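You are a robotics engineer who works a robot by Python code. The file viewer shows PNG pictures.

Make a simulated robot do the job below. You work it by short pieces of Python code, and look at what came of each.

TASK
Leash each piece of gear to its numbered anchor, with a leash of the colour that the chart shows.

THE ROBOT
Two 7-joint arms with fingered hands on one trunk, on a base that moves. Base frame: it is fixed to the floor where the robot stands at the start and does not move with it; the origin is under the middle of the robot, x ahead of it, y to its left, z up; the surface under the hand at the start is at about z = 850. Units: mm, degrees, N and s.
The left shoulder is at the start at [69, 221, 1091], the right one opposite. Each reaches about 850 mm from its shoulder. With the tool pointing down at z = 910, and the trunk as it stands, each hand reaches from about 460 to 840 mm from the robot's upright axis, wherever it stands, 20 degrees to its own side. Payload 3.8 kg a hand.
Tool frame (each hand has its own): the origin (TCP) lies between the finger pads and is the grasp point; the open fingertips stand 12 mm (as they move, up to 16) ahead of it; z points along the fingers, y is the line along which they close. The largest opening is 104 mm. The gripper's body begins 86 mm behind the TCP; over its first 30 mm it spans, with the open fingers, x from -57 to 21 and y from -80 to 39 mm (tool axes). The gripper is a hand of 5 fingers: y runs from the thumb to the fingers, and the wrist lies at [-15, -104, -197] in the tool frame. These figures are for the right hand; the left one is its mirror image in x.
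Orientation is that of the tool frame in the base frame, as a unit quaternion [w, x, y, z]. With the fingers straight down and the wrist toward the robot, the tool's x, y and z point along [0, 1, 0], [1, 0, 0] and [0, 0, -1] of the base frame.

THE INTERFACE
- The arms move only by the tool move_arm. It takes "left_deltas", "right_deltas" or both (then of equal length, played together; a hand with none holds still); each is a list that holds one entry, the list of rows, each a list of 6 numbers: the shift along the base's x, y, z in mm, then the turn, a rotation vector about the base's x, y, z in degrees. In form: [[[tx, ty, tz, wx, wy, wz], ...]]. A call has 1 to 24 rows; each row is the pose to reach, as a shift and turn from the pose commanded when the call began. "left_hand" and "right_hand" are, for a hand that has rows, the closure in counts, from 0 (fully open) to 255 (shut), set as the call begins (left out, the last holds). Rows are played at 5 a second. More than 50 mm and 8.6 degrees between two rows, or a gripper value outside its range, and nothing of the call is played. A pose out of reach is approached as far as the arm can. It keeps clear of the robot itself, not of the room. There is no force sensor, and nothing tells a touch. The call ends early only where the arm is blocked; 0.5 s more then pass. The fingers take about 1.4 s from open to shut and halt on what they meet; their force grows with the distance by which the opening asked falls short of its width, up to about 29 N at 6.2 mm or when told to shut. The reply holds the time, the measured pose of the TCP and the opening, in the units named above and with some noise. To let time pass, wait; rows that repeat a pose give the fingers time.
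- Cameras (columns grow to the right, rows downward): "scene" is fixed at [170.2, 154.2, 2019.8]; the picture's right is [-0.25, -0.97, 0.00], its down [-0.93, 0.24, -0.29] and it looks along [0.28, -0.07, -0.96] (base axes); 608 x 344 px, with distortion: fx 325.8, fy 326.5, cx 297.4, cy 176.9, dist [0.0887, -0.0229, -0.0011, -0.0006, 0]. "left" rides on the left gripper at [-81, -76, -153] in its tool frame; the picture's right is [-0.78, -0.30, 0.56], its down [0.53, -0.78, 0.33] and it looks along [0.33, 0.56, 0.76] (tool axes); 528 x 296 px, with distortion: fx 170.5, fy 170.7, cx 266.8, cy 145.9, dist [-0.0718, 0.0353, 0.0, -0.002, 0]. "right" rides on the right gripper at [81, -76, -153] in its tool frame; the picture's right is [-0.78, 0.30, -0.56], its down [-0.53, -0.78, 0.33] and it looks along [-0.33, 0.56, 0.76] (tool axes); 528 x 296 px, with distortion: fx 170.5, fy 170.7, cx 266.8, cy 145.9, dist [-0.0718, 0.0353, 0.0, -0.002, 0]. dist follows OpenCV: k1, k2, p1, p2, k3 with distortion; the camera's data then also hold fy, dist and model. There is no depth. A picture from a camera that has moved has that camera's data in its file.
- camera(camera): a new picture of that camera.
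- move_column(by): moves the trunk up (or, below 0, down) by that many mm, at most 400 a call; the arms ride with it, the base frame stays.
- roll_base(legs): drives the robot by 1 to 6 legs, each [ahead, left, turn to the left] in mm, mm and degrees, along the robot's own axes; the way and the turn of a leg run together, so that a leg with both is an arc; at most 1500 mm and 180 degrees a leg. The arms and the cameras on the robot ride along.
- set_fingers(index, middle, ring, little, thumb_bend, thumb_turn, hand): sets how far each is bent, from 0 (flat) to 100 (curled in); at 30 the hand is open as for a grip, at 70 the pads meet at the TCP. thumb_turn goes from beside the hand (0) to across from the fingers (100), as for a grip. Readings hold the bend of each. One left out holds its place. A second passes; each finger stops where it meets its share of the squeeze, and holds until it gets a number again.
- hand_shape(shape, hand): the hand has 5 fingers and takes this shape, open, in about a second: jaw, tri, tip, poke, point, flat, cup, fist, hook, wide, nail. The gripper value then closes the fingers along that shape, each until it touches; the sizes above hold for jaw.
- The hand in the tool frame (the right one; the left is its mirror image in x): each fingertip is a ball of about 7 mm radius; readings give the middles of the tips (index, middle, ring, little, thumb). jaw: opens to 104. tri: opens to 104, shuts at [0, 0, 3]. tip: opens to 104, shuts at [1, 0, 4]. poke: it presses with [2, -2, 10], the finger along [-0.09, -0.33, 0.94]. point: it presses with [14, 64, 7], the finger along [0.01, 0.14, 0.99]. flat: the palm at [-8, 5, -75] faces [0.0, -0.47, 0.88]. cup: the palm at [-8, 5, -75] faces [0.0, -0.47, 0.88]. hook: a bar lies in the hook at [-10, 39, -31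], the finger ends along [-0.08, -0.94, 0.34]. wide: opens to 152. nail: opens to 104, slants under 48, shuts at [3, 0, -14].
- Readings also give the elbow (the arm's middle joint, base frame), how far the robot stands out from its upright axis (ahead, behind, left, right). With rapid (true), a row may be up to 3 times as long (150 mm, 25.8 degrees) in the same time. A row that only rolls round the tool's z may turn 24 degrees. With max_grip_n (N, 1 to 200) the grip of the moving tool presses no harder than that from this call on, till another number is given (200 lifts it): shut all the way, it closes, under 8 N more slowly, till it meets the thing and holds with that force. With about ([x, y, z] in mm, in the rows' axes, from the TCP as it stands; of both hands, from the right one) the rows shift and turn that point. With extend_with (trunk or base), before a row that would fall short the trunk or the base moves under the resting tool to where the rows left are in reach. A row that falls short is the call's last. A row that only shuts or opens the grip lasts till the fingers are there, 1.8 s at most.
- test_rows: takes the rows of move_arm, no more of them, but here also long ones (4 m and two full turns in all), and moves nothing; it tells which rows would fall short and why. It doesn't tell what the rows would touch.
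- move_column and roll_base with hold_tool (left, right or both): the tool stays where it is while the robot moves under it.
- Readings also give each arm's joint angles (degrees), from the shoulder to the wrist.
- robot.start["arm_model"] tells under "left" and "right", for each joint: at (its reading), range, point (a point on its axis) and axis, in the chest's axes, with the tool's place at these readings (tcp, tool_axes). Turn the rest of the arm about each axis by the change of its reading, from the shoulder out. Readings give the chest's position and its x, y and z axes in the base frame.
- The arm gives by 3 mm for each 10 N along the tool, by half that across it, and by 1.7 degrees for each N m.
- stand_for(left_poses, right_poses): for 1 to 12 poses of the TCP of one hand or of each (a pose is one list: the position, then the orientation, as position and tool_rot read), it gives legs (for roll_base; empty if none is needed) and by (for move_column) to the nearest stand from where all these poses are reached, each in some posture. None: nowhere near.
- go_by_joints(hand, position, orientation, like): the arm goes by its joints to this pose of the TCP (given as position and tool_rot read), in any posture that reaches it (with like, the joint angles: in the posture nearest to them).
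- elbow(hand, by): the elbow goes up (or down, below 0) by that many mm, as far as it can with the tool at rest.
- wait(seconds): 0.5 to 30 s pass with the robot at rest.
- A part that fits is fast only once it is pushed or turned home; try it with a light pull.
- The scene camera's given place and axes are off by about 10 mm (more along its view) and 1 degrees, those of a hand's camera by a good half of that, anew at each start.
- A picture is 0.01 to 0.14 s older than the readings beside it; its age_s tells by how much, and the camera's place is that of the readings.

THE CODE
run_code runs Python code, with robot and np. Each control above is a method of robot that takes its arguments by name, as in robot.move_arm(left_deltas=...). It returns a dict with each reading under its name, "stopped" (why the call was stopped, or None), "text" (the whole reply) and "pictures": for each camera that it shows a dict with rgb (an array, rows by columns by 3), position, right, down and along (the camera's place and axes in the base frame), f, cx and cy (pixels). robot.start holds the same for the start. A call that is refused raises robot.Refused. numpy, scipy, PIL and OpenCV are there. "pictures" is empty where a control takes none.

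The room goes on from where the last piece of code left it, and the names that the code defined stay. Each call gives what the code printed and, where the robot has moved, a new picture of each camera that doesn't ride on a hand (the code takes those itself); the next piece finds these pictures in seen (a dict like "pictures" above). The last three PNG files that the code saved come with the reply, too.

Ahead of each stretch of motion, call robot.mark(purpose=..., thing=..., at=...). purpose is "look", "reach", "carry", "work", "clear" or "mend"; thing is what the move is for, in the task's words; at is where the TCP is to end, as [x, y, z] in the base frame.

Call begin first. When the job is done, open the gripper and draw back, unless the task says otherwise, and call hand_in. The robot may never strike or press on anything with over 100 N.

Request:
begin()

```text
The code runs in /workdir/runs/start0.
time: 0.0
left_position: [526.4, 299.7, 1118.0]
left_tool_rot: [0.0, 0.707, 0.707, 0.0]
left_grip_width: 103.8
left_shape: jaw
left_bend: [30.0, 30.0, 30.0, 30.0, 30.0, 97.0]
left_fingertips: [[-6.2, 58.0, 2.7], [11.1, 59.6, 3.9], [28.0, 59.3, -0.1], [42.4, 57.3, -19.0], [-0.1, -58.9, 2.0]]
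left_joint angles: [81.8, 47.2, -20.3, 103.9, 57.8, -115.1, 26.5]
left_elbow: [270.0, 427.3, 1048.2]
right_position: [597.9, -139.7, 1118.8]
right_tool_rot: [0.0, 0.707, 0.707, 0.0]
right_grip_width: 103.5
right_shape: jaw
right_bend: [30.0, 30.0, 30.0, 30.0, 30.0, 97.0]
right_fingertips: [[6.8, 58.1, 3.3], [-10.6, 59.2, 3.8], [-27.6, 59.5, -0.3], [-42.6, 57.1, -18.5], [-0.2, -58.8, 2.3]]
right_joint angles: [106.7, 34.4, -58.2, 89.0, -116.7, 100.5, -135.3]
right_elbow: [321.3, -361.9, 1125.2]
trunk travel left (down, up): [-175.0, 281.0]
robot x, y, heading: [2.9, -2.5, 0.1]
stands out: [674.0, 316.0, 507.0, 445.0]
chest position: [30.0, -0.1, 1098.8]
chest axes: [[0.9785, 0.0, -0.2062], [0.0, 1.0, 0.0], [0.2062, 0.0, 0.9785]]
at 0 s; pictures: scene
```

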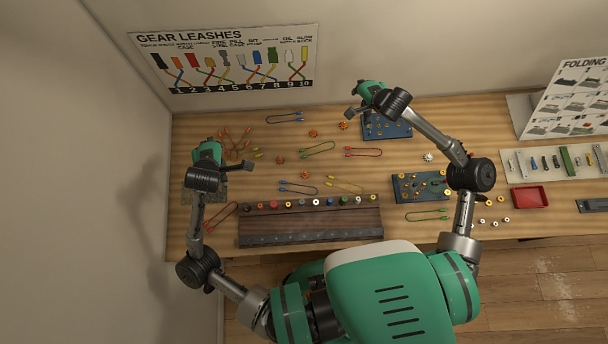

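```python
from PIL import Image
import cv2
print(robot.start.keys())
print(robot.start['arm_model'])
def save(img,name,s=1):
    im=Image.fromarray(img)
    if s!=1: im=im.resize((int(im.width*s),int(im.height*s)),Image.LANCZOS)
    im.save(name)
P={}
for c in ['scene','left','right']:
    r=robot.camera(camera=c)
    p=r['pictures'][c]
    P[c]=p
    print(c,{k:v for k,v in p.items() if k!='rgb'})
    save(p['rgb'],c+'.png',3)
```

```text
dict_keys(['stopped', 'text', 'time', 'left_position', 'left_tool_rot', 'left_grip_width', 'left_shape', 'left_bend', 'left_fingertips', 'left_joint angles', 'left_elbow', 'right_position', 'right_tool_rot', 'right_grip_width', 'right_shape', 'right_bend', 'right_fingertips', 'right_joint angles', 'right_elbow', 'trunk travel left (down, up)', 'robot x, y, heading', 'stands out', 'chest position', 'chest axes', 'pictures', 'arm_model'])
{'left': {'at': [81.8, 47.19, -20.25, 103.88, 57.78, -115.15, 26.54], 'range': [[-66.0, 170.0], [-23.0, 147.0], [-147.0, 147.0], [2.0, 144.0], [-164.0, 164.0], [-115.0, 115.0], [-172.0, 172.0]], 'point': [[39.6, 152.0, 0.2], [39.6, 221.1, 0.2], [98.5, 285.3, -8.3], [247.4, 428.3, -1.6], [291.7, 405.3, 95.3], [339.1, 315.1, 293.7], [380.5, 315.1, 257.5]], 'axis': [[0.0, -1.0, 0.0], [0.1423, 0.0, 0.9898], [-0.6726, -0.7336, 0.0967], [0.632, -0.6375, -0.4406], [-0.2123, 0.4044, -0.8896], [-0.2936, -0.8947, -0.3367], [-0.7535, -0.0001, 0.6574]], 'slides': [False, False, False, False, False, False, False], 'tcp': [481.9, 300.1, 122.2], 'tool_axes': [[-0.0001, 1.0, 0.0], [0.9785, 0.0001, 0.2062], [0.2062, 0.0, -0.9785]]}, 'right': {'at': [106.72, 34.41, -58.23, 89.04, -116.73, 100.52, -135.28], 'range': [[-66.0, 170.0], [-23.0, 147.0], [-147.0, 147.0], [2.0, 144.0], [-164.0, 164.0], [-115.0, 115.0], [-172.0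, 172.0]], 'point': [[39.6, -152.1, 0.2], [39.6, -221.1, 0.2], [108.8, -270.7, 21.0], [279.4, -365.4, 88.6], [336.4, -309.9, 163.1], [408.1, -155.6, 307.3], [449.6, -155.6, 271.1]], 'axis': [[0.0, -1.0, 0.0], [0.2879, 0.0, -0.9576], [0.7901, -0.5651, 0.2375], [-0.5297, -0.4344, 0.7284], [0.3216, 0.6918, 0.6465], [-0.4627, 0.7105, -0.5302], [0.7535, 0.0001, -0.6574]], 'slides': [False, False, False, False, False, False, False], 'tcp': [551.0, -140.6, 135.8], 'tool_axes': [[-0.0001, 1.0, 0.0], [0.9785, 0.0001, 0.2061], [0.2061, 0.0001, -0.9785]]}}
scene {'position': array([ 170.2,  154.2, 2019.8]), 'right': array([-0.248 , -0.9688,  0.    ]), 'down': array([-0.9282,  0.2377, -0.2862]), 'along': array([ 0.2772, -0.071 , -0.9582]), 'f': 325.8, 'cx': 297.4, 'cy': 176.9, 'fy': 326.5, 'dist': array([ 0.0887, -0.0229, -0.0011, -0.0006,  0.    ]), 'model': 'radial', 'age_s': 0.109}
left {'position': array([ 452.6,  218.2, 1270.9]), 'right': array([-0.2966, -0.7774, -0.5547]), 'down': array([-0.7775,  0.5339, -0.3324]), 'along': array([ 0.5544,  0.3327, -0.7628]), 'f': 170.5, 'cx': 266.8, 'cy': 145.9, 'fy': 170.7, 'dist': array([-0.0718,  0.0353,  0.    , -0.002 ,  0.    ]), 'model': 'radial', 'age_s': 0.107}
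right {'position': array([ 521.5,  -60.1, 1272.3]), 'right': array([ 0.2962, -0.7766,  0.5561]), 'down': array([-0.7768, -0.5346, -0.3327]), 'along': array([ 0.5557, -0.3335, -0.7617]), 'f': 170.5, 'cx': 266.8, 'cy': 145.9, 'fy': 170.7, 'dist': array([-0.0718,  0.0353,  0.    , -0.002 ,  0.    ]), 'model': 'radial', 'age_s': 0.096}
at 0 s; pictures: scene.png, left.png, right.png
```

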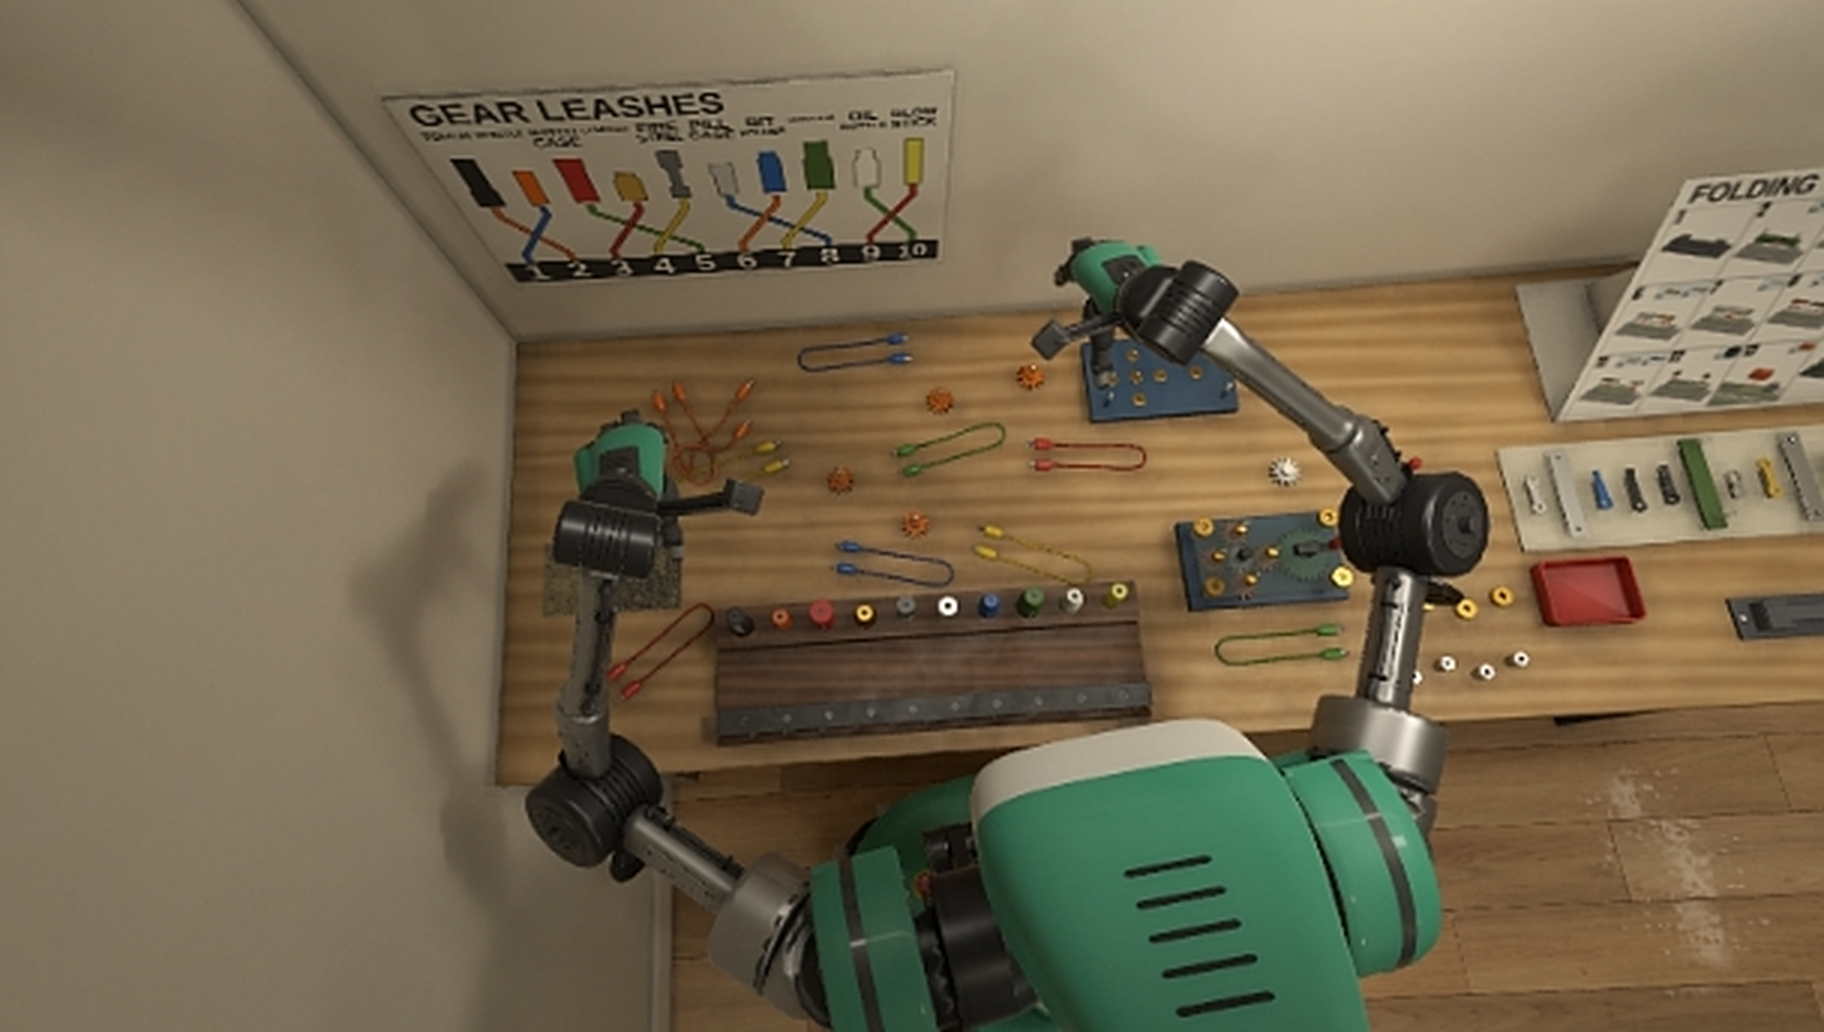

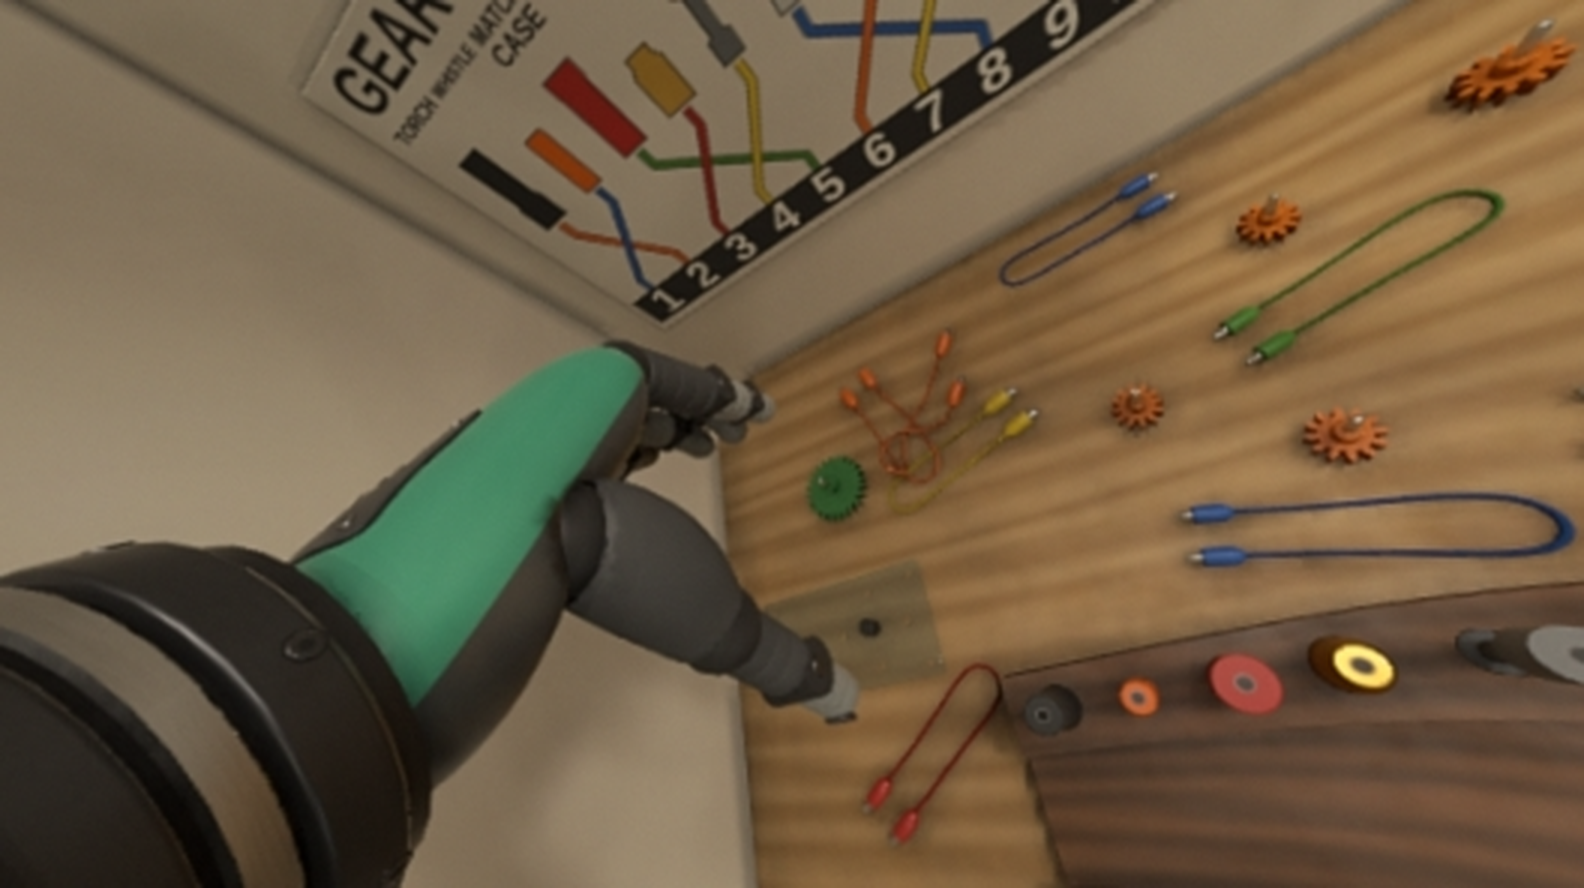

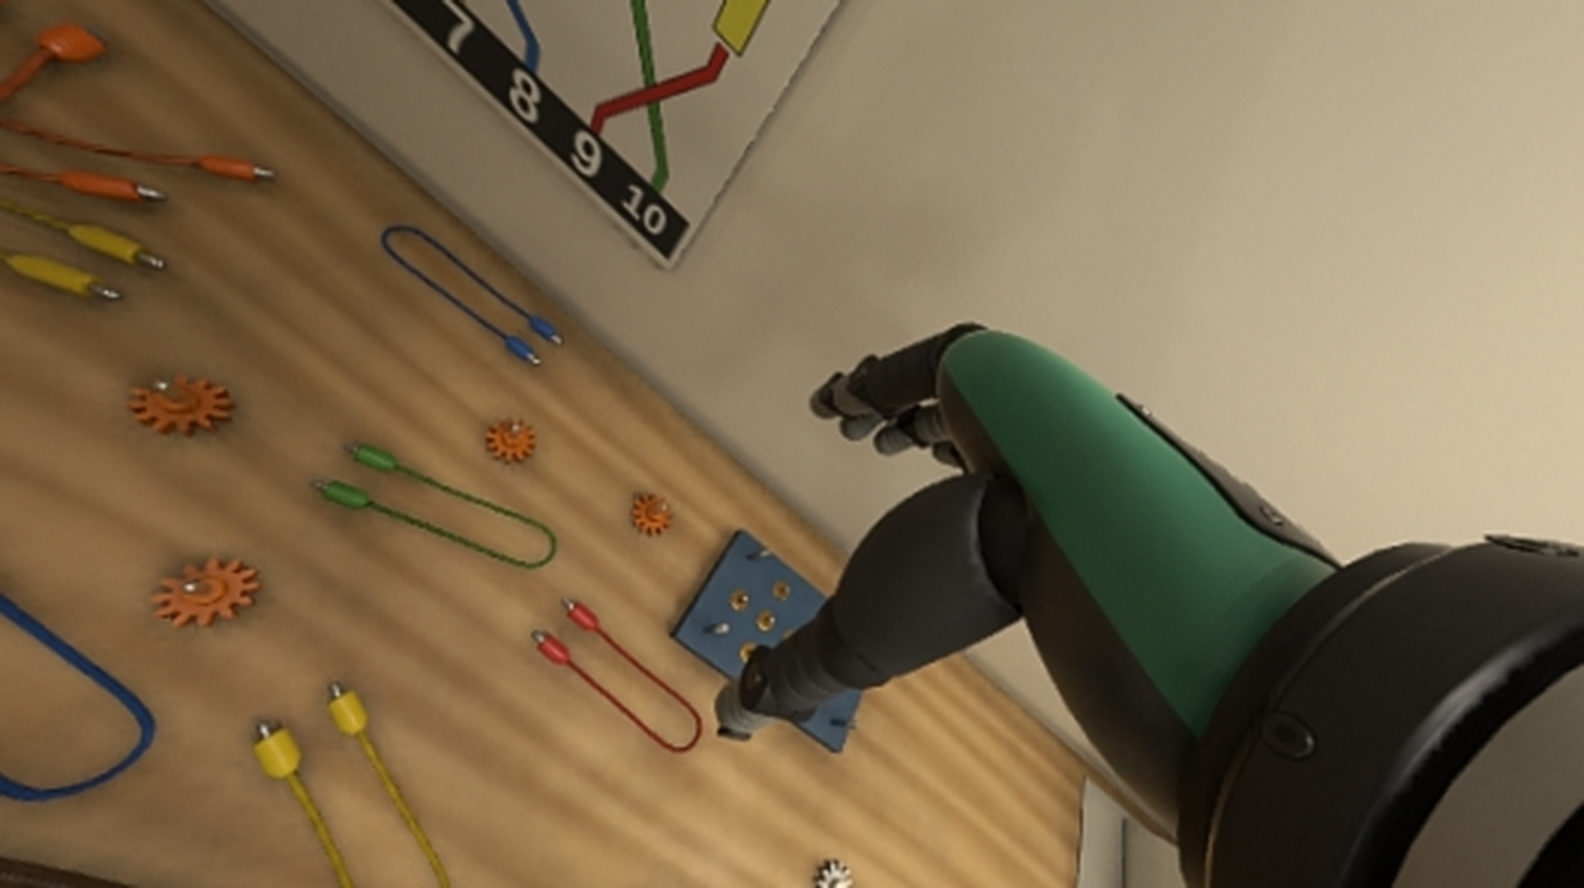

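```python
def grab(c,n=6):
    ims=[];
    for i in range(n):
        p=robot.camera(camera=c)['pictures'][c]
        ims.append(p['rgb'].astype(np.float32))
    p=dict(p); p['rgb']=np.clip(np.mean(ims,0)+.5,0,255).astype(np.uint8); p['cam']=c
    return p
def Kd(p):
    return np.array([[p['f'],0,p['cx']],[0,p['fy'],p['cy']],[0,0,1.]]),np.array(p['dist'],float)
def Rc(p):
    return np.array([p['right'],p['down'],p['along']],float)
def proj(p,X):
    X=np.asarray(X,float); sh=X.shape[:-1]
    c=(X.reshape(-1,3)-p['position'])@Rc(p).T
    x=c[:,0]/c[:,2]; y=c[:,1]/c[:,2]
    k1,k2,p1,p2,k3=p['dist']
    r2=x*x+y*y
    rad=1+k1*r2+k2*r2**2+k3*r2**3
    xd=x*rad+2*p1*x*y+p2*(r2+2*x*x); yd=y*rad+p1*(r2+2*y*y)+2*p2*x*y
    uv=np.stack([p['f']*xd+p['cx'],p['fy']*yd+p['cy']],-1)
    uv[c[:,2]<=1]=-1e4
    return uv.reshape(sh+(2,))
def ray(p,u,v):
    K,d=Kd(p)
    q=cv2.undistortPointsIter(np.array([[[u,v]]],float),K,d,None,None,(3,100,1e-10))[0,0]
    r=np.array([q[0],q[1],1.])@Rc(p)
    return r/np.linalg.norm(r)
def onz(p,u,v,z):
    r=ray(p,u,v); o=np.array(p['position'],float)
    return o+r*(z-o[2])/r[2]
def ortho(p,z,x0,x1,y0,y1,s=2,grid=50,name=None):
    # image up=+x, left=+y
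    H=int((x1-x0)*s);W=int((y1-y0)*s)
    xs=x1-(np.arange(H)+.5)/s; ys=y1-(np.arange(W)+.5)/s
    X=np.stack(list(np.meshgrid(xs,ys,indexing='ij'))+[np.full((H,W),z)],-1)
    uv=proj(p,X).astype(np.float32)
    im=cv2.remap(p['rgb'],uv[...,0],uv[...,1],cv2.INTER_CUBIC)
    if grid:
        ov=im.copy()
        for x in np.arange(np.ceil(x0/grid)*grid,x1,grid):
            r=int((x1-x)*s); cv2.line(ov,(0,r),(W,r),(255,255,255),1)
        for y in np.arange(np.ceil(y0/grid)*grid,y1,grid):
            c=int((y1-y)*s); cv2.line(ov,(c,0),(c,H),(255,255,255),1)
        im=cv2.addWeighted(im,.8,ov,.2,0)
        for x in np.arange(np.ceil(x0/grid)*grid,x1,grid):
            r=int((x1-x)*s); cv2.putText(im,str(int(x)),(2,r-2),0,.45,(0,255,255),1,cv2.LINE_AA)
        for y in np.arange(np.ceil(y0/grid)*grid,y1,grid):
            c=int((y1-y)*s); cv2.putText(im,str(int(y)),(c+2,12),0,.45,(0,255,255),1,cv2.LINE_AA)
    if name: Image.fromarray(im).save(name)
    return im
def crop(p,u0,v0,u1,v1,s=8,name=None,grid=10,gain=1):
    rgb=p['rgb'] if isinstance(p,dict) else p
    W=int((u1-u0)*s);H=int((v1-v0)*s)
    mu,mv=np.meshgrid(u0+np.arange(W)/s,v0+np.arange(H)/s)
    im=cv2.remap(rgb,mu.astype(np.float32),mv.astype(np.float32),cv2.INTER_LANCZOS4)
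    if gain!=1: im=np.clip(im.astype(float)*gain,0,255).astype(np.uint8)
    if grid:
        for u in range(int(np.ceil(u0/grid)*grid),int(u1),grid):
            c=int((u-u0)*s); cv2.line(im,(c,0),(c,8),(0,255,255),1); cv2.putText(im,str(u),(c+2,20),0,.4,(0,255,255),1,cv2.LINE_AA)
        for v in range(int(np.ceil(v0/grid)*grid),int(v1),grid):
            r=int((v-v0)*s); cv2.line(im,(0,r),(8,r),(0,255,255),1); cv2.putText(im,str(v),(10,r+4),0,.4,(0,255,255),1,cv2.LINE_AA)
    if name: Image.fromarray(im).save(name)
    return im
S0=grab('scene',12);L0=grab('left',8);R0=grab('right',8)
crop(S0,120,15,330,105,8,'a.png')
crop(S0,190,165,400,260,8,'b.png',gain=1.4)
ortho(S0,850,150,850,-450,600,1.6,name='c.png');
print(robot.camera(camera='scene')['time'])
```

```text
Traceback (most recent call last):
  File "code2", line 69, in <module>
    print(robot.camera(camera='scene')['time'])
          ~~~~~~~~~~~~~~~~~~~~~~~~~~~~^^^^^^^^
KeyError: 'time'
at 0 s; pictures: a.png, b.png, c.png
```

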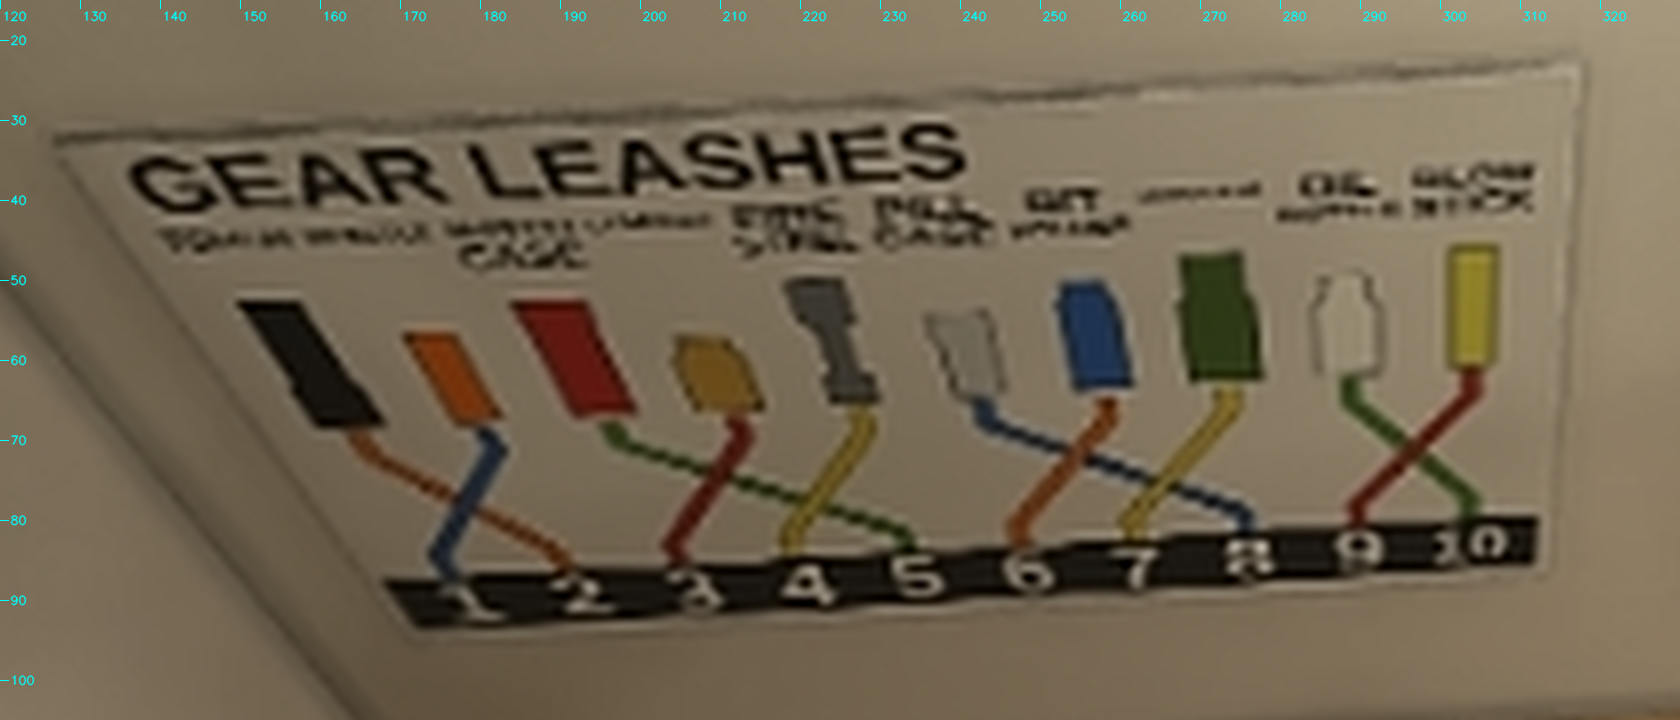

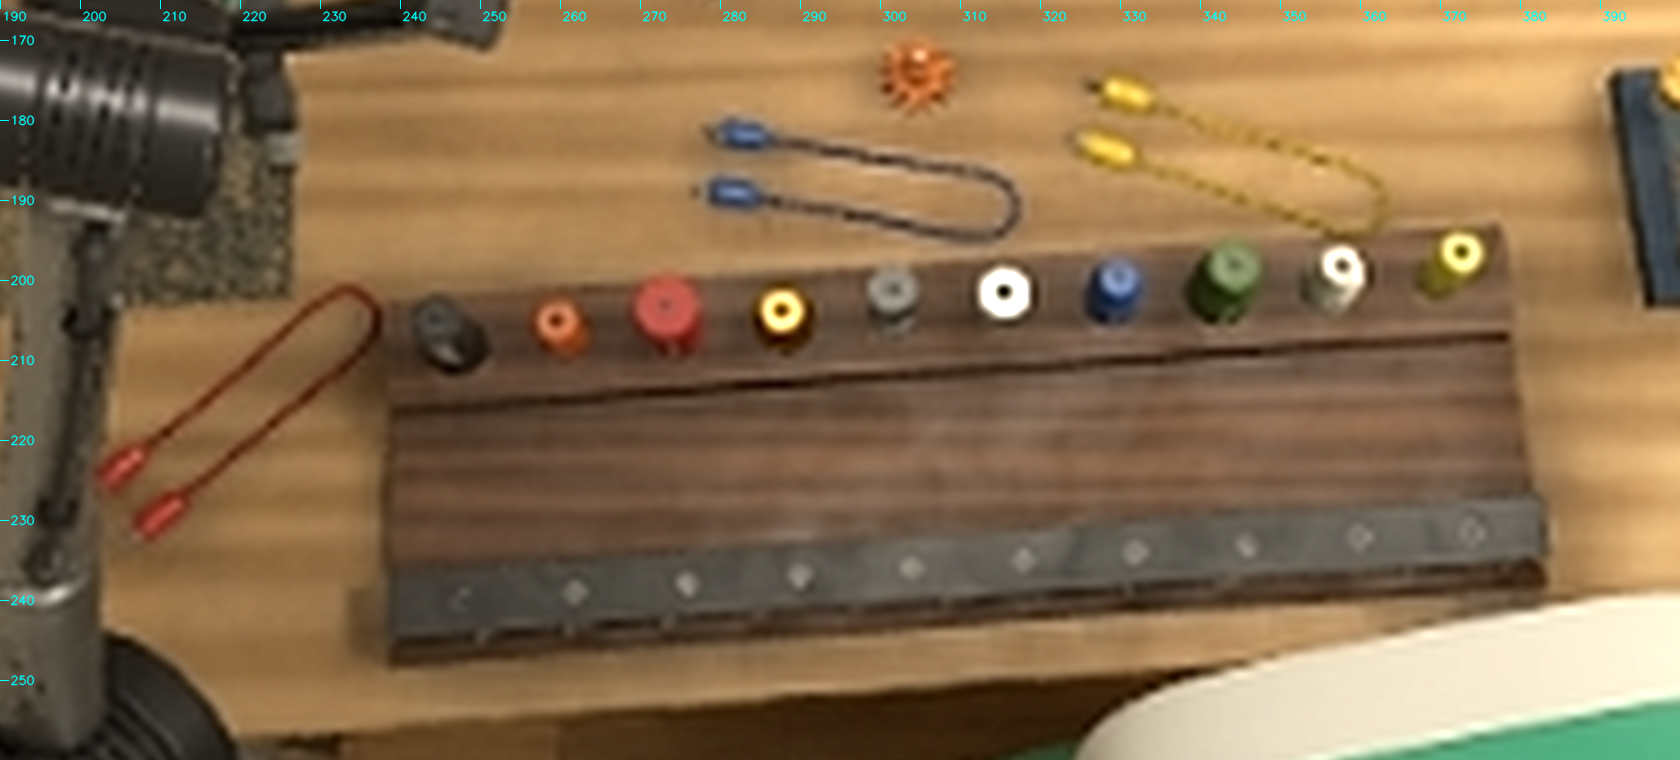

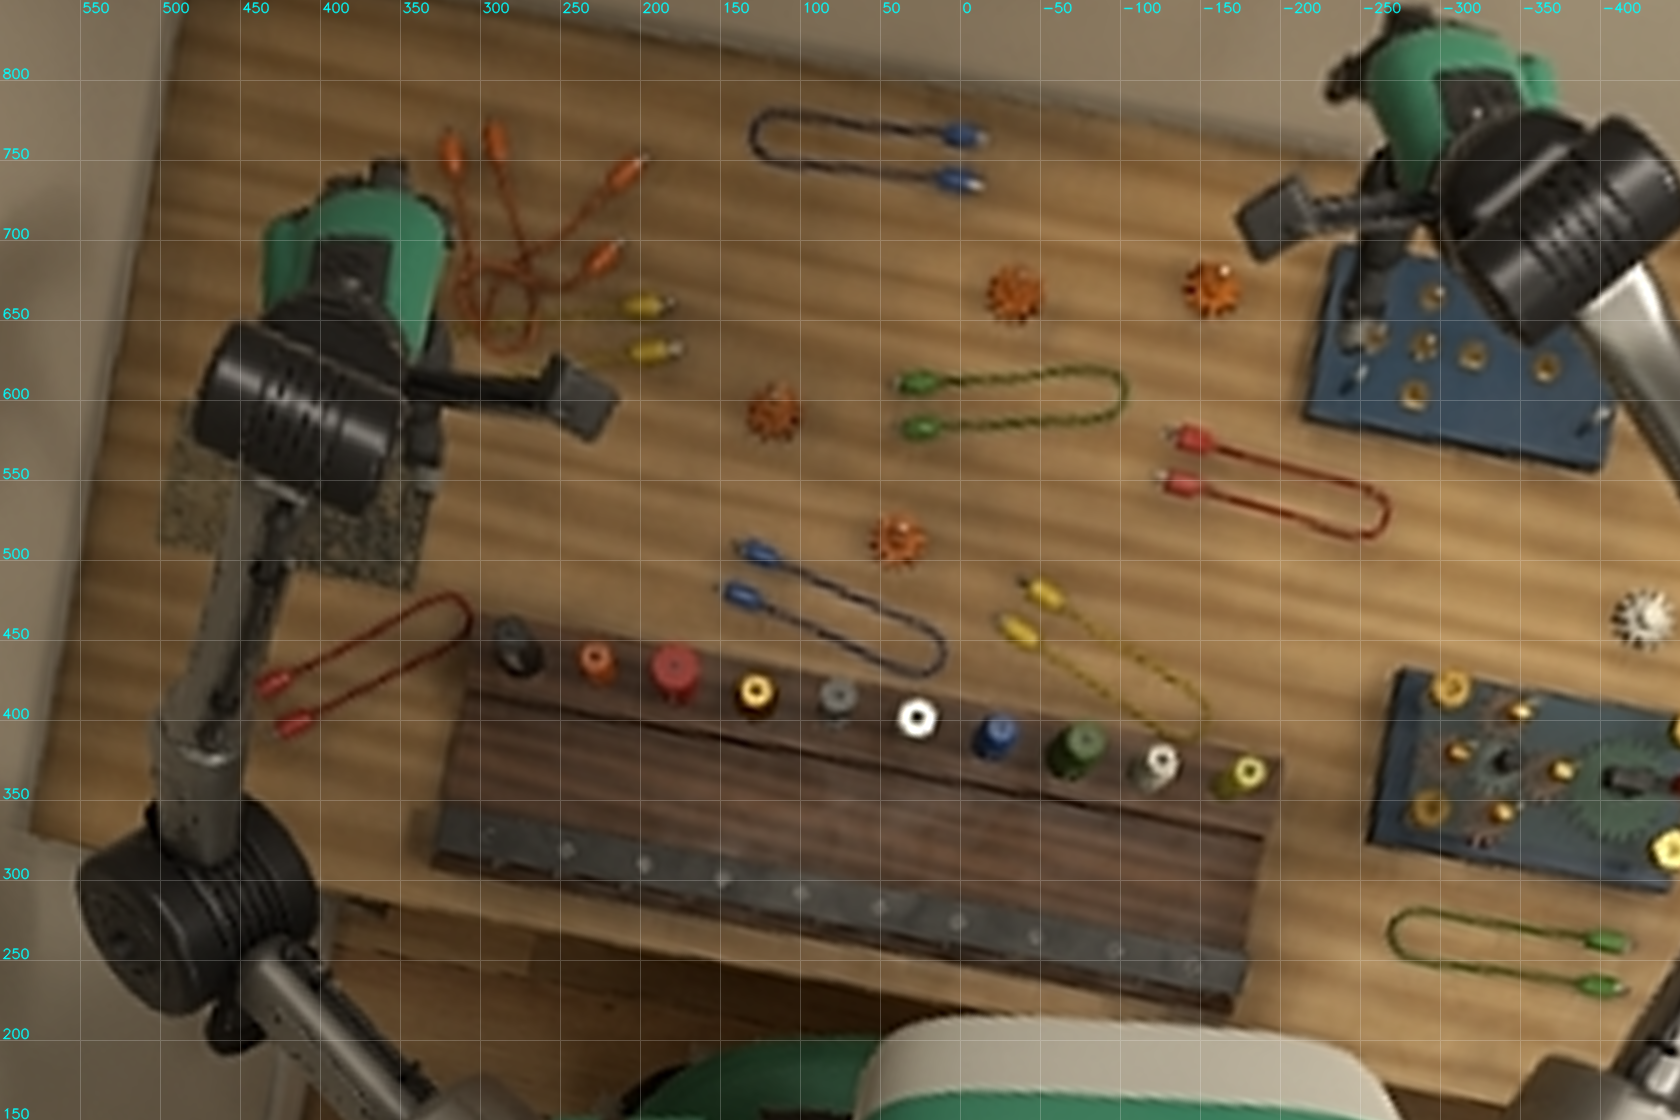

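```python
a=crop(L0,380,150,470,200,10,grid=10); b=crop(L0,330,195,528,255,8,grid=10,gain=1.3)
Image.fromarray(b).save('b.png')
c=crop(R0,70,215,160,296,10,grid=10)
Image.fromarray(np.vstack([a,c])).save('a.png')
crop(L0,190,100,360,250,8,'c.png',gain=1.6);
```

```text
at 0 s; pictures: b.png, a.png, c.png
```

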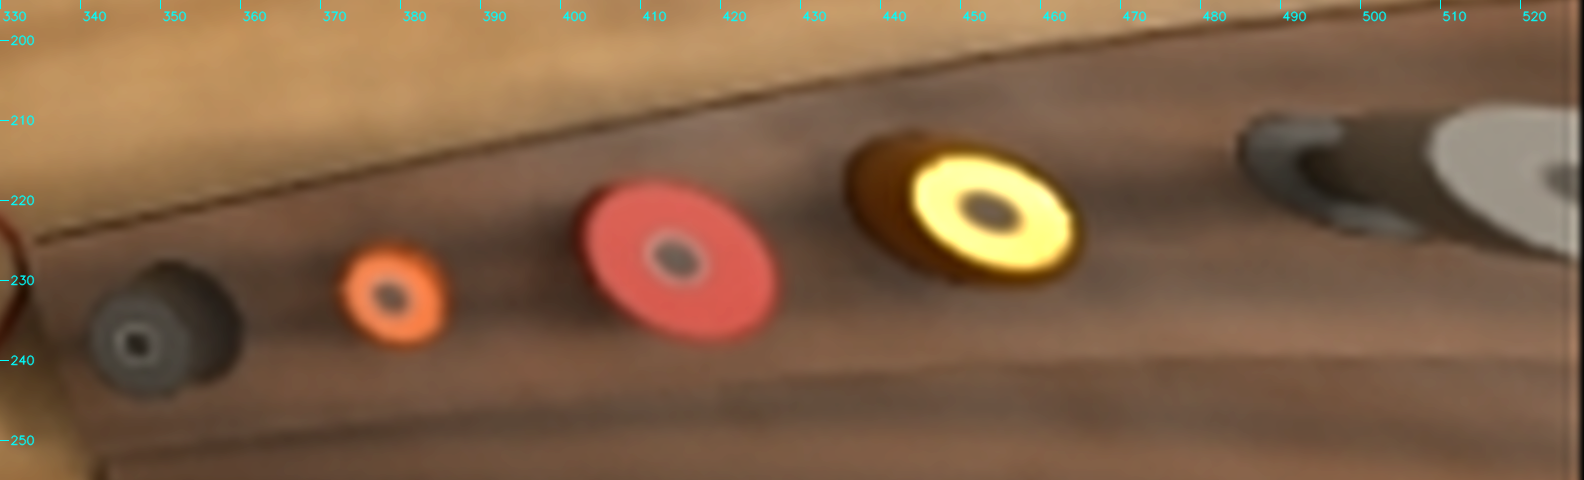

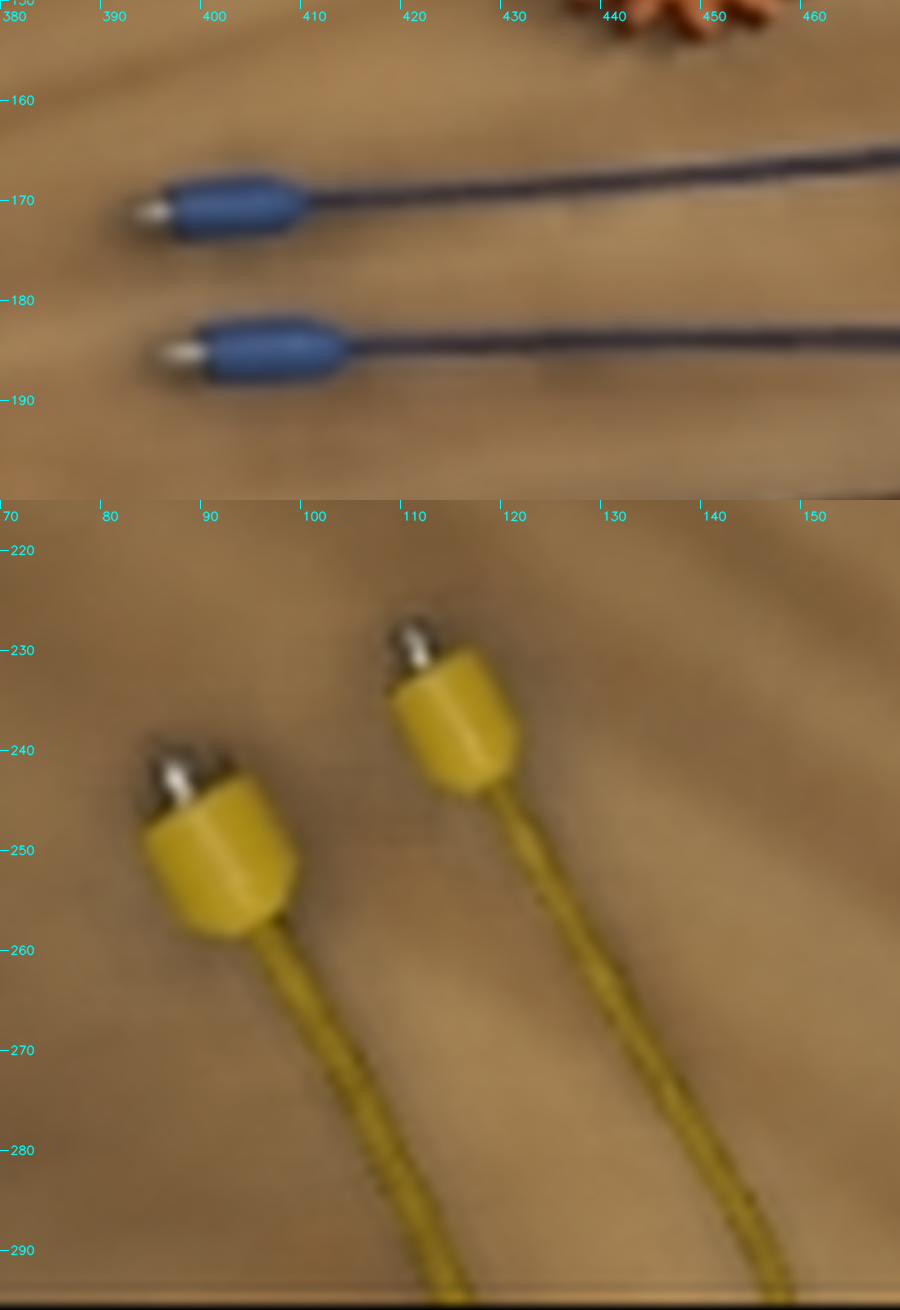

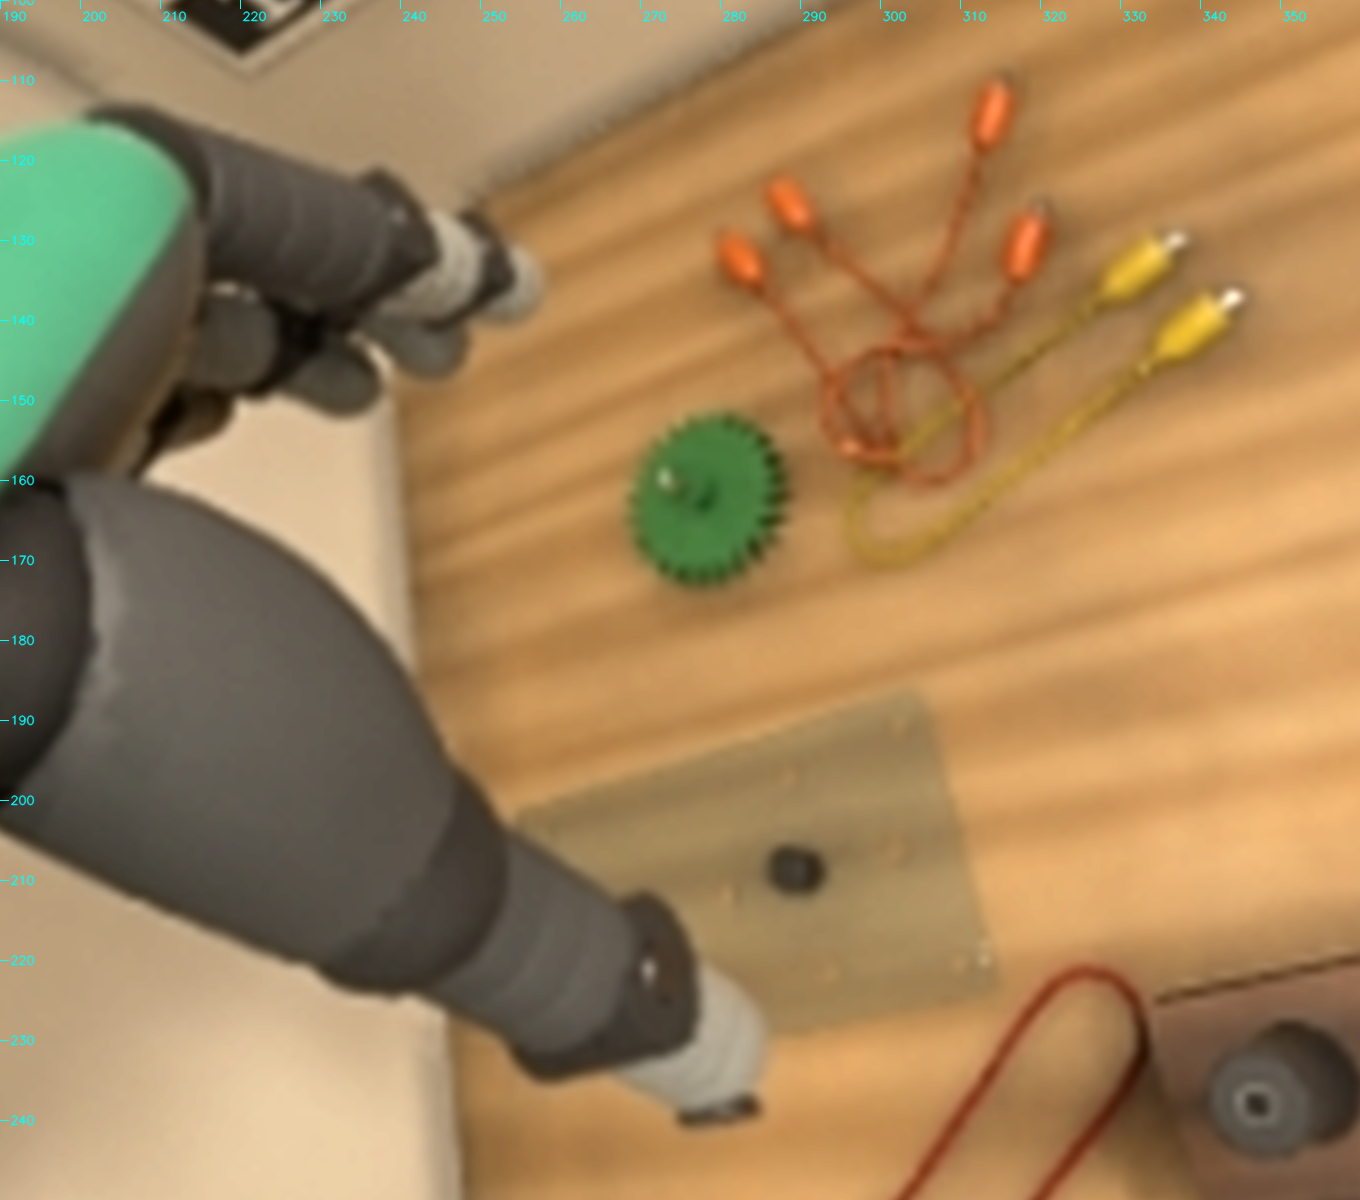

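```python
ortho(L0,856,330,830,-100,520,2.5,name='a.png');
ortho(R0,856,400,830,-350,300,2.5,name='b.png');
```

```text
at 0 s; pictures: a.png, b.png
```

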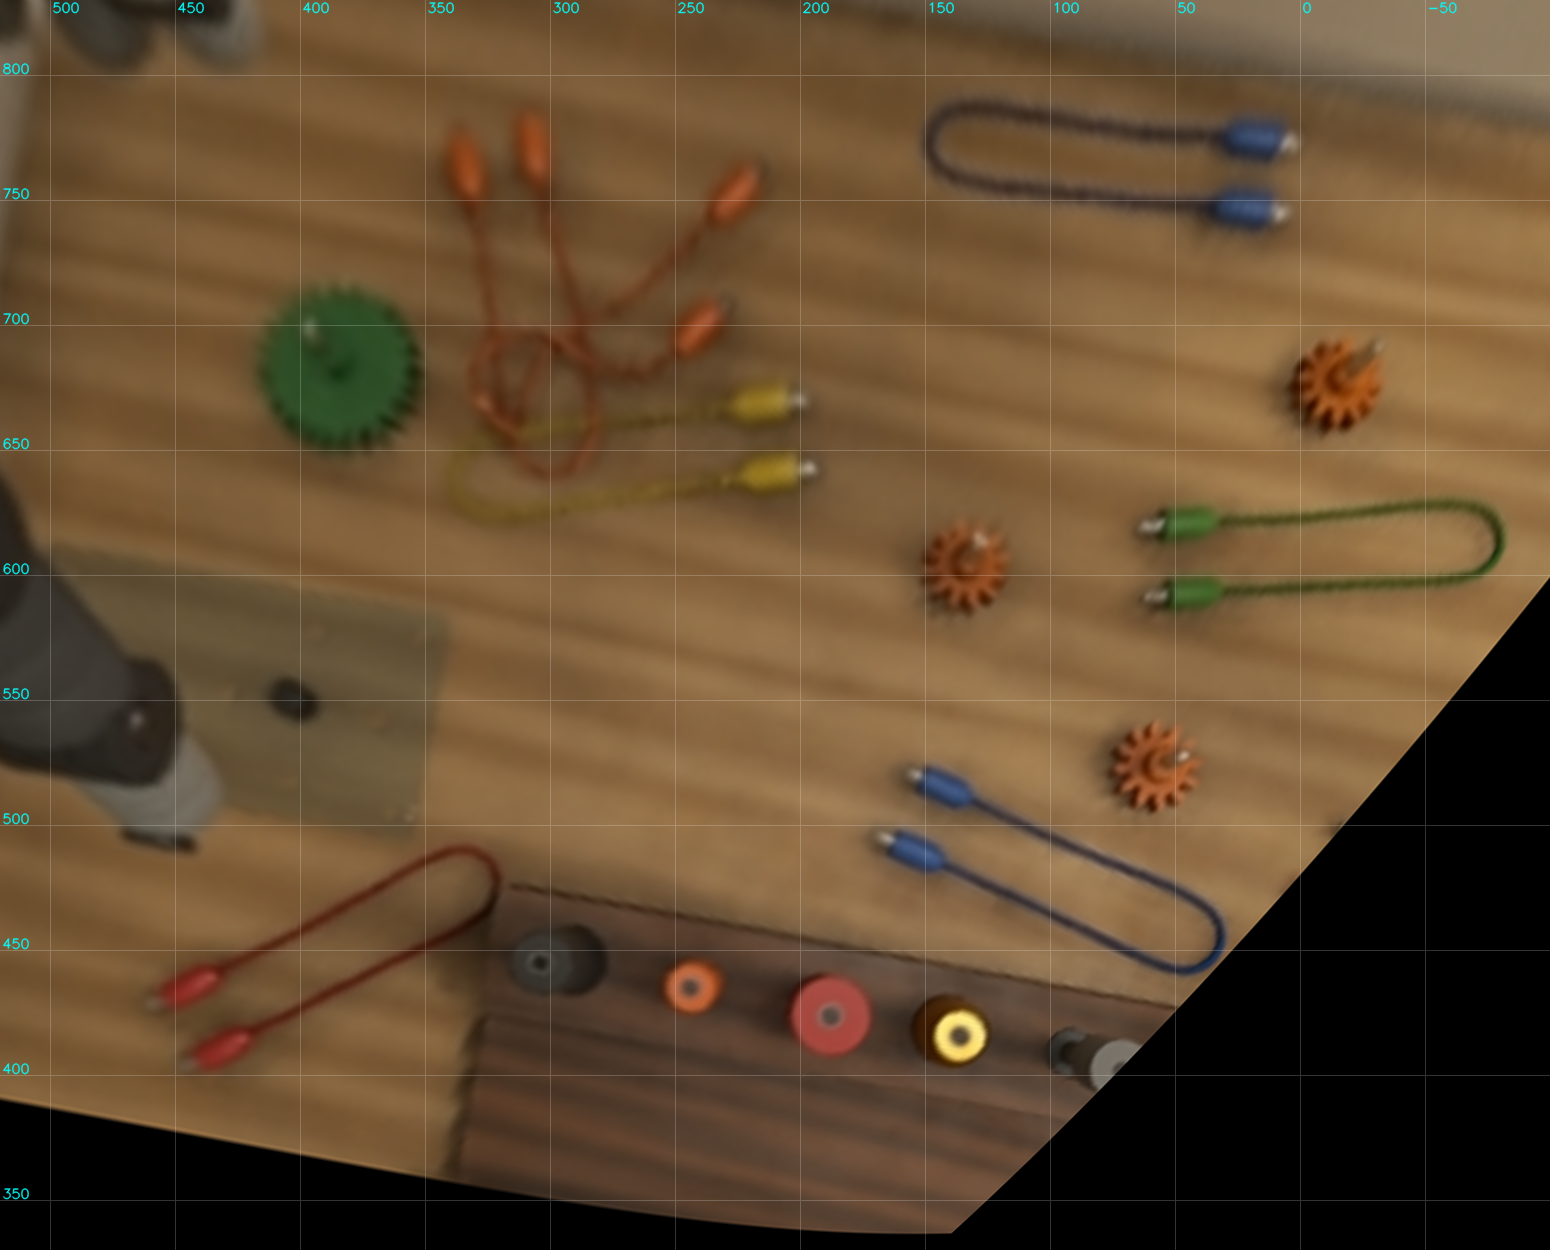

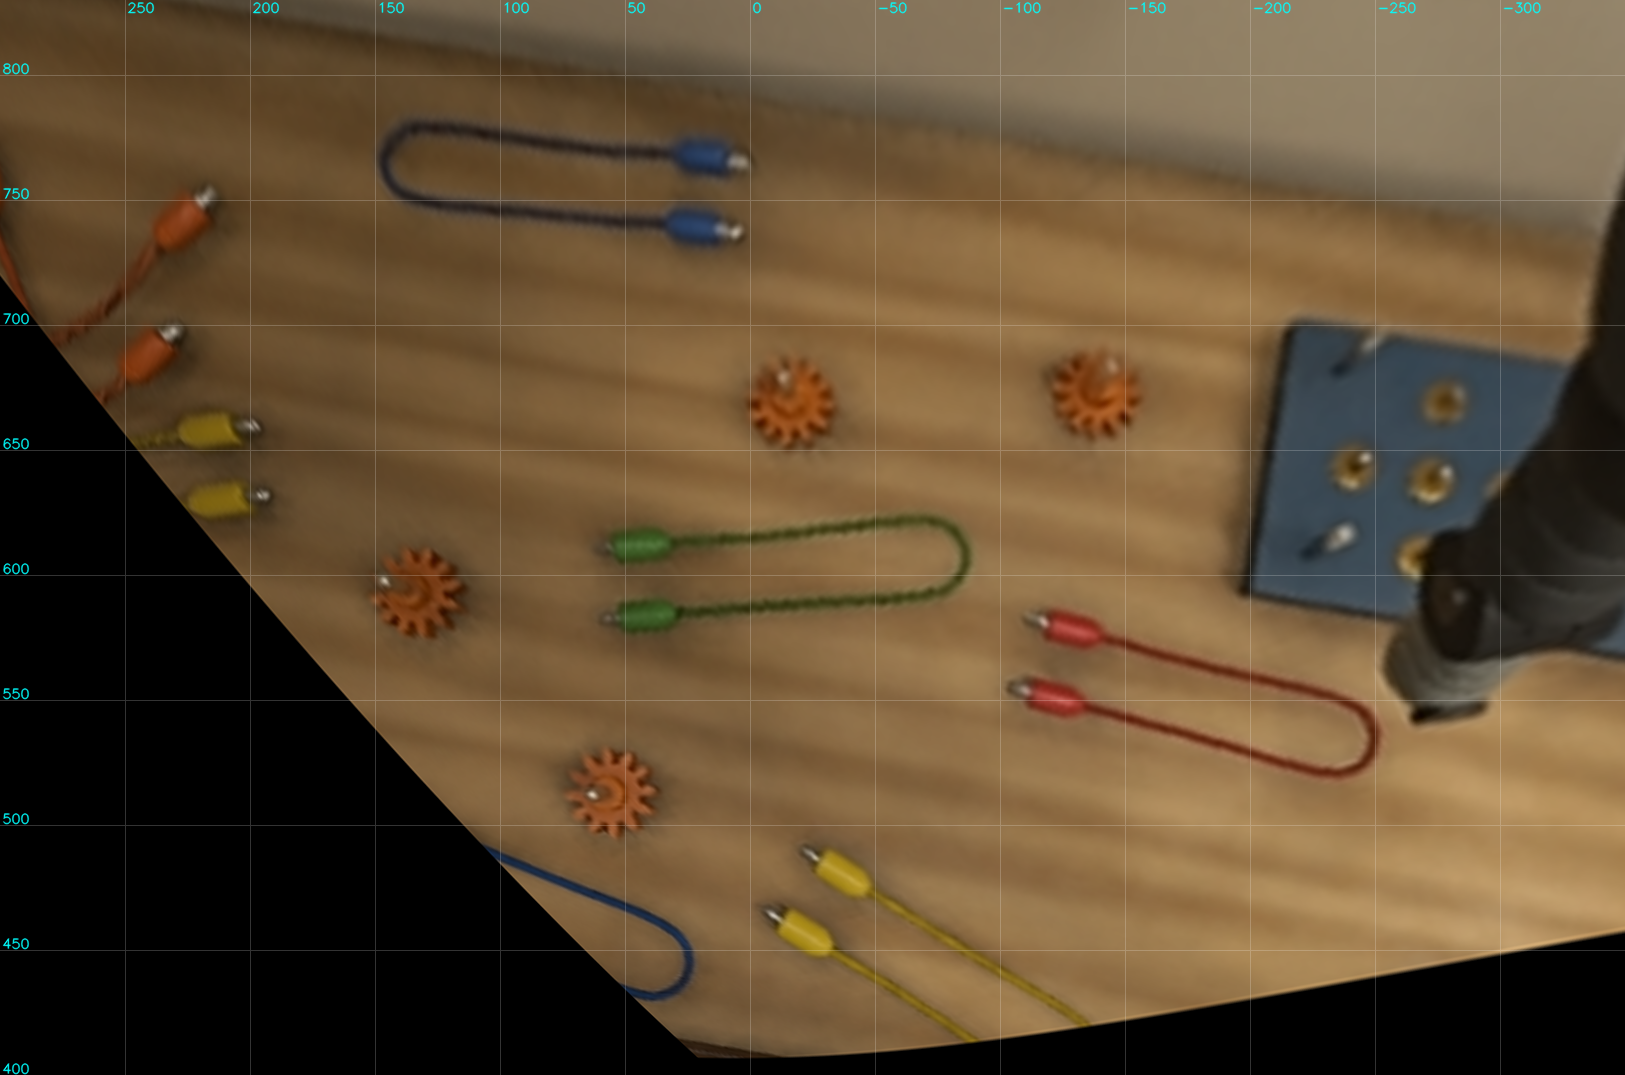

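```python
from scipy.spatial.transform import Rotation as Ro
from scipy.optimize import least_squares
np.set_printoptions(precision=2,suppress=True,linewidth=160)
for i in range(4):
    r=robot.camera(camera='right'); print(r.keys(), r['pictures']['right']['position'],np.round(r['pictures']['right']['along'],4).tolist())
print(r['text'])
AM=robot.start['arm_model']
def q2R(q): return Ro.from_quat([q[1],q[2],q[3],q[0]]).as_matrix()
def R2q(R):
    q=Ro.from_matrix(R).as_quat(); return [float(q[3]),float(q[0]),float(q[1]),float(q[2])]
def rot(ax,deg):
    ax=np.asarray(ax,float); ax=ax/np.linalg.norm(ax); t=np.radians(deg)
    K=np.array([[0,-ax[2],ax[1]],[ax[2],0,-ax[0]],[-ax[1],ax[0],0]])
    return np.eye(3)+np.sin(t)*K+(1-np.cos(t))*K@K
def fk(h,q,full=False):
    m=AM[h]; R=np.eye(3); t=np.zeros(3); pts=[];axs=[]
    for i in range(7):
        p=np.array(m['point'][i]); a=np.array(m['axis'][i])
        pts.append(R@p+t); axs.append(R@a)
        Ri=rot(a,q[i]-m['at'][i])
        t=t+R@(p-Ri@p); R=R@Ri
    P=R@np.array(m['tcp'])+t; T=R@np.array(m['tool_axes']).T
    return (P,T,np.array(pts),np.array(axs)) if full else (P,T)
st=robot.start
C=np.array(st['chest axes']).T; c0=np.array(st['chest position'])
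for h in ['left','right']:
    P_,T,pts,axs=fk(h,st[h+'_joint angles'],True)
    print(C@P_+c0,(pts@C.T+c0))
def tri(obs):
    A=np.zeros((3,3));b=np.zeros(3)
    for p,u,v in obs:
        r=ray(p,u,v);M=np.eye(3)-np.outer(r,r);A+=M;b+=M@p['position']
    return np.linalg.solve(A,b)
print(onz(L0,347.2,237.8,935),onz(L0,379,232.2,920),onz(L0,414.3,227.3,935),onz(L0,453.6,221.5,915))
```

```text
dict_keys(['stopped', 'text', 'taken', 'pictures']) [ 521.5  -60.1 1272.3] [0.5557, -0.3335, -0.7617]
dict_keys(['stopped', 'text', 'taken', 'pictures']) [ 521.5  -60.1 1272.3] [0.5557, -0.3335, -0.7617]
dict_keys(['stopped', 'text', 'taken', 'pictures']) [ 521.5  -60.1 1272.3] [0.5557, -0.3335, -0.7617]
dict_keys(['stopped', 'text', 'taken', 'pictures']) [ 521.5  -60.1 1272.3] [0.5557, -0.3335, -0.7617]
taken
[ 526.83  299.78 1118.86] [[  68.79  151.9  1090.83]
 [  68.79  221.   1090.83]
 [ 124.66  285.21 1070.37]
 [ 271.73  428.22 1046.22]
 [ 335.09  405.14 1131.86]
 [ 422.44  314.77 1316.11]
 [ 455.49  314.76 1272.16]]
[ 597.23 -140.64 1118.04] [[  68.79 -152.2  1090.83]
 [  68.79 -221.2  1090.83]
 [ 140.8  -270.79 1096.89]
 [ 321.69 -365.46 1127.81]
 [ 392.87 -310.03 1188.97]
 [ 492.87 -155.85 1315.35]
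 [ 525.99 -155.8  1271.35]]
[446.52 287.2  935.  ] [437.5  239.69 920.  ] [429.15 193.66 935.  ] [420.69 147.75 915.  ]
at 0 s; pictures: none, as the robot has not moved
```

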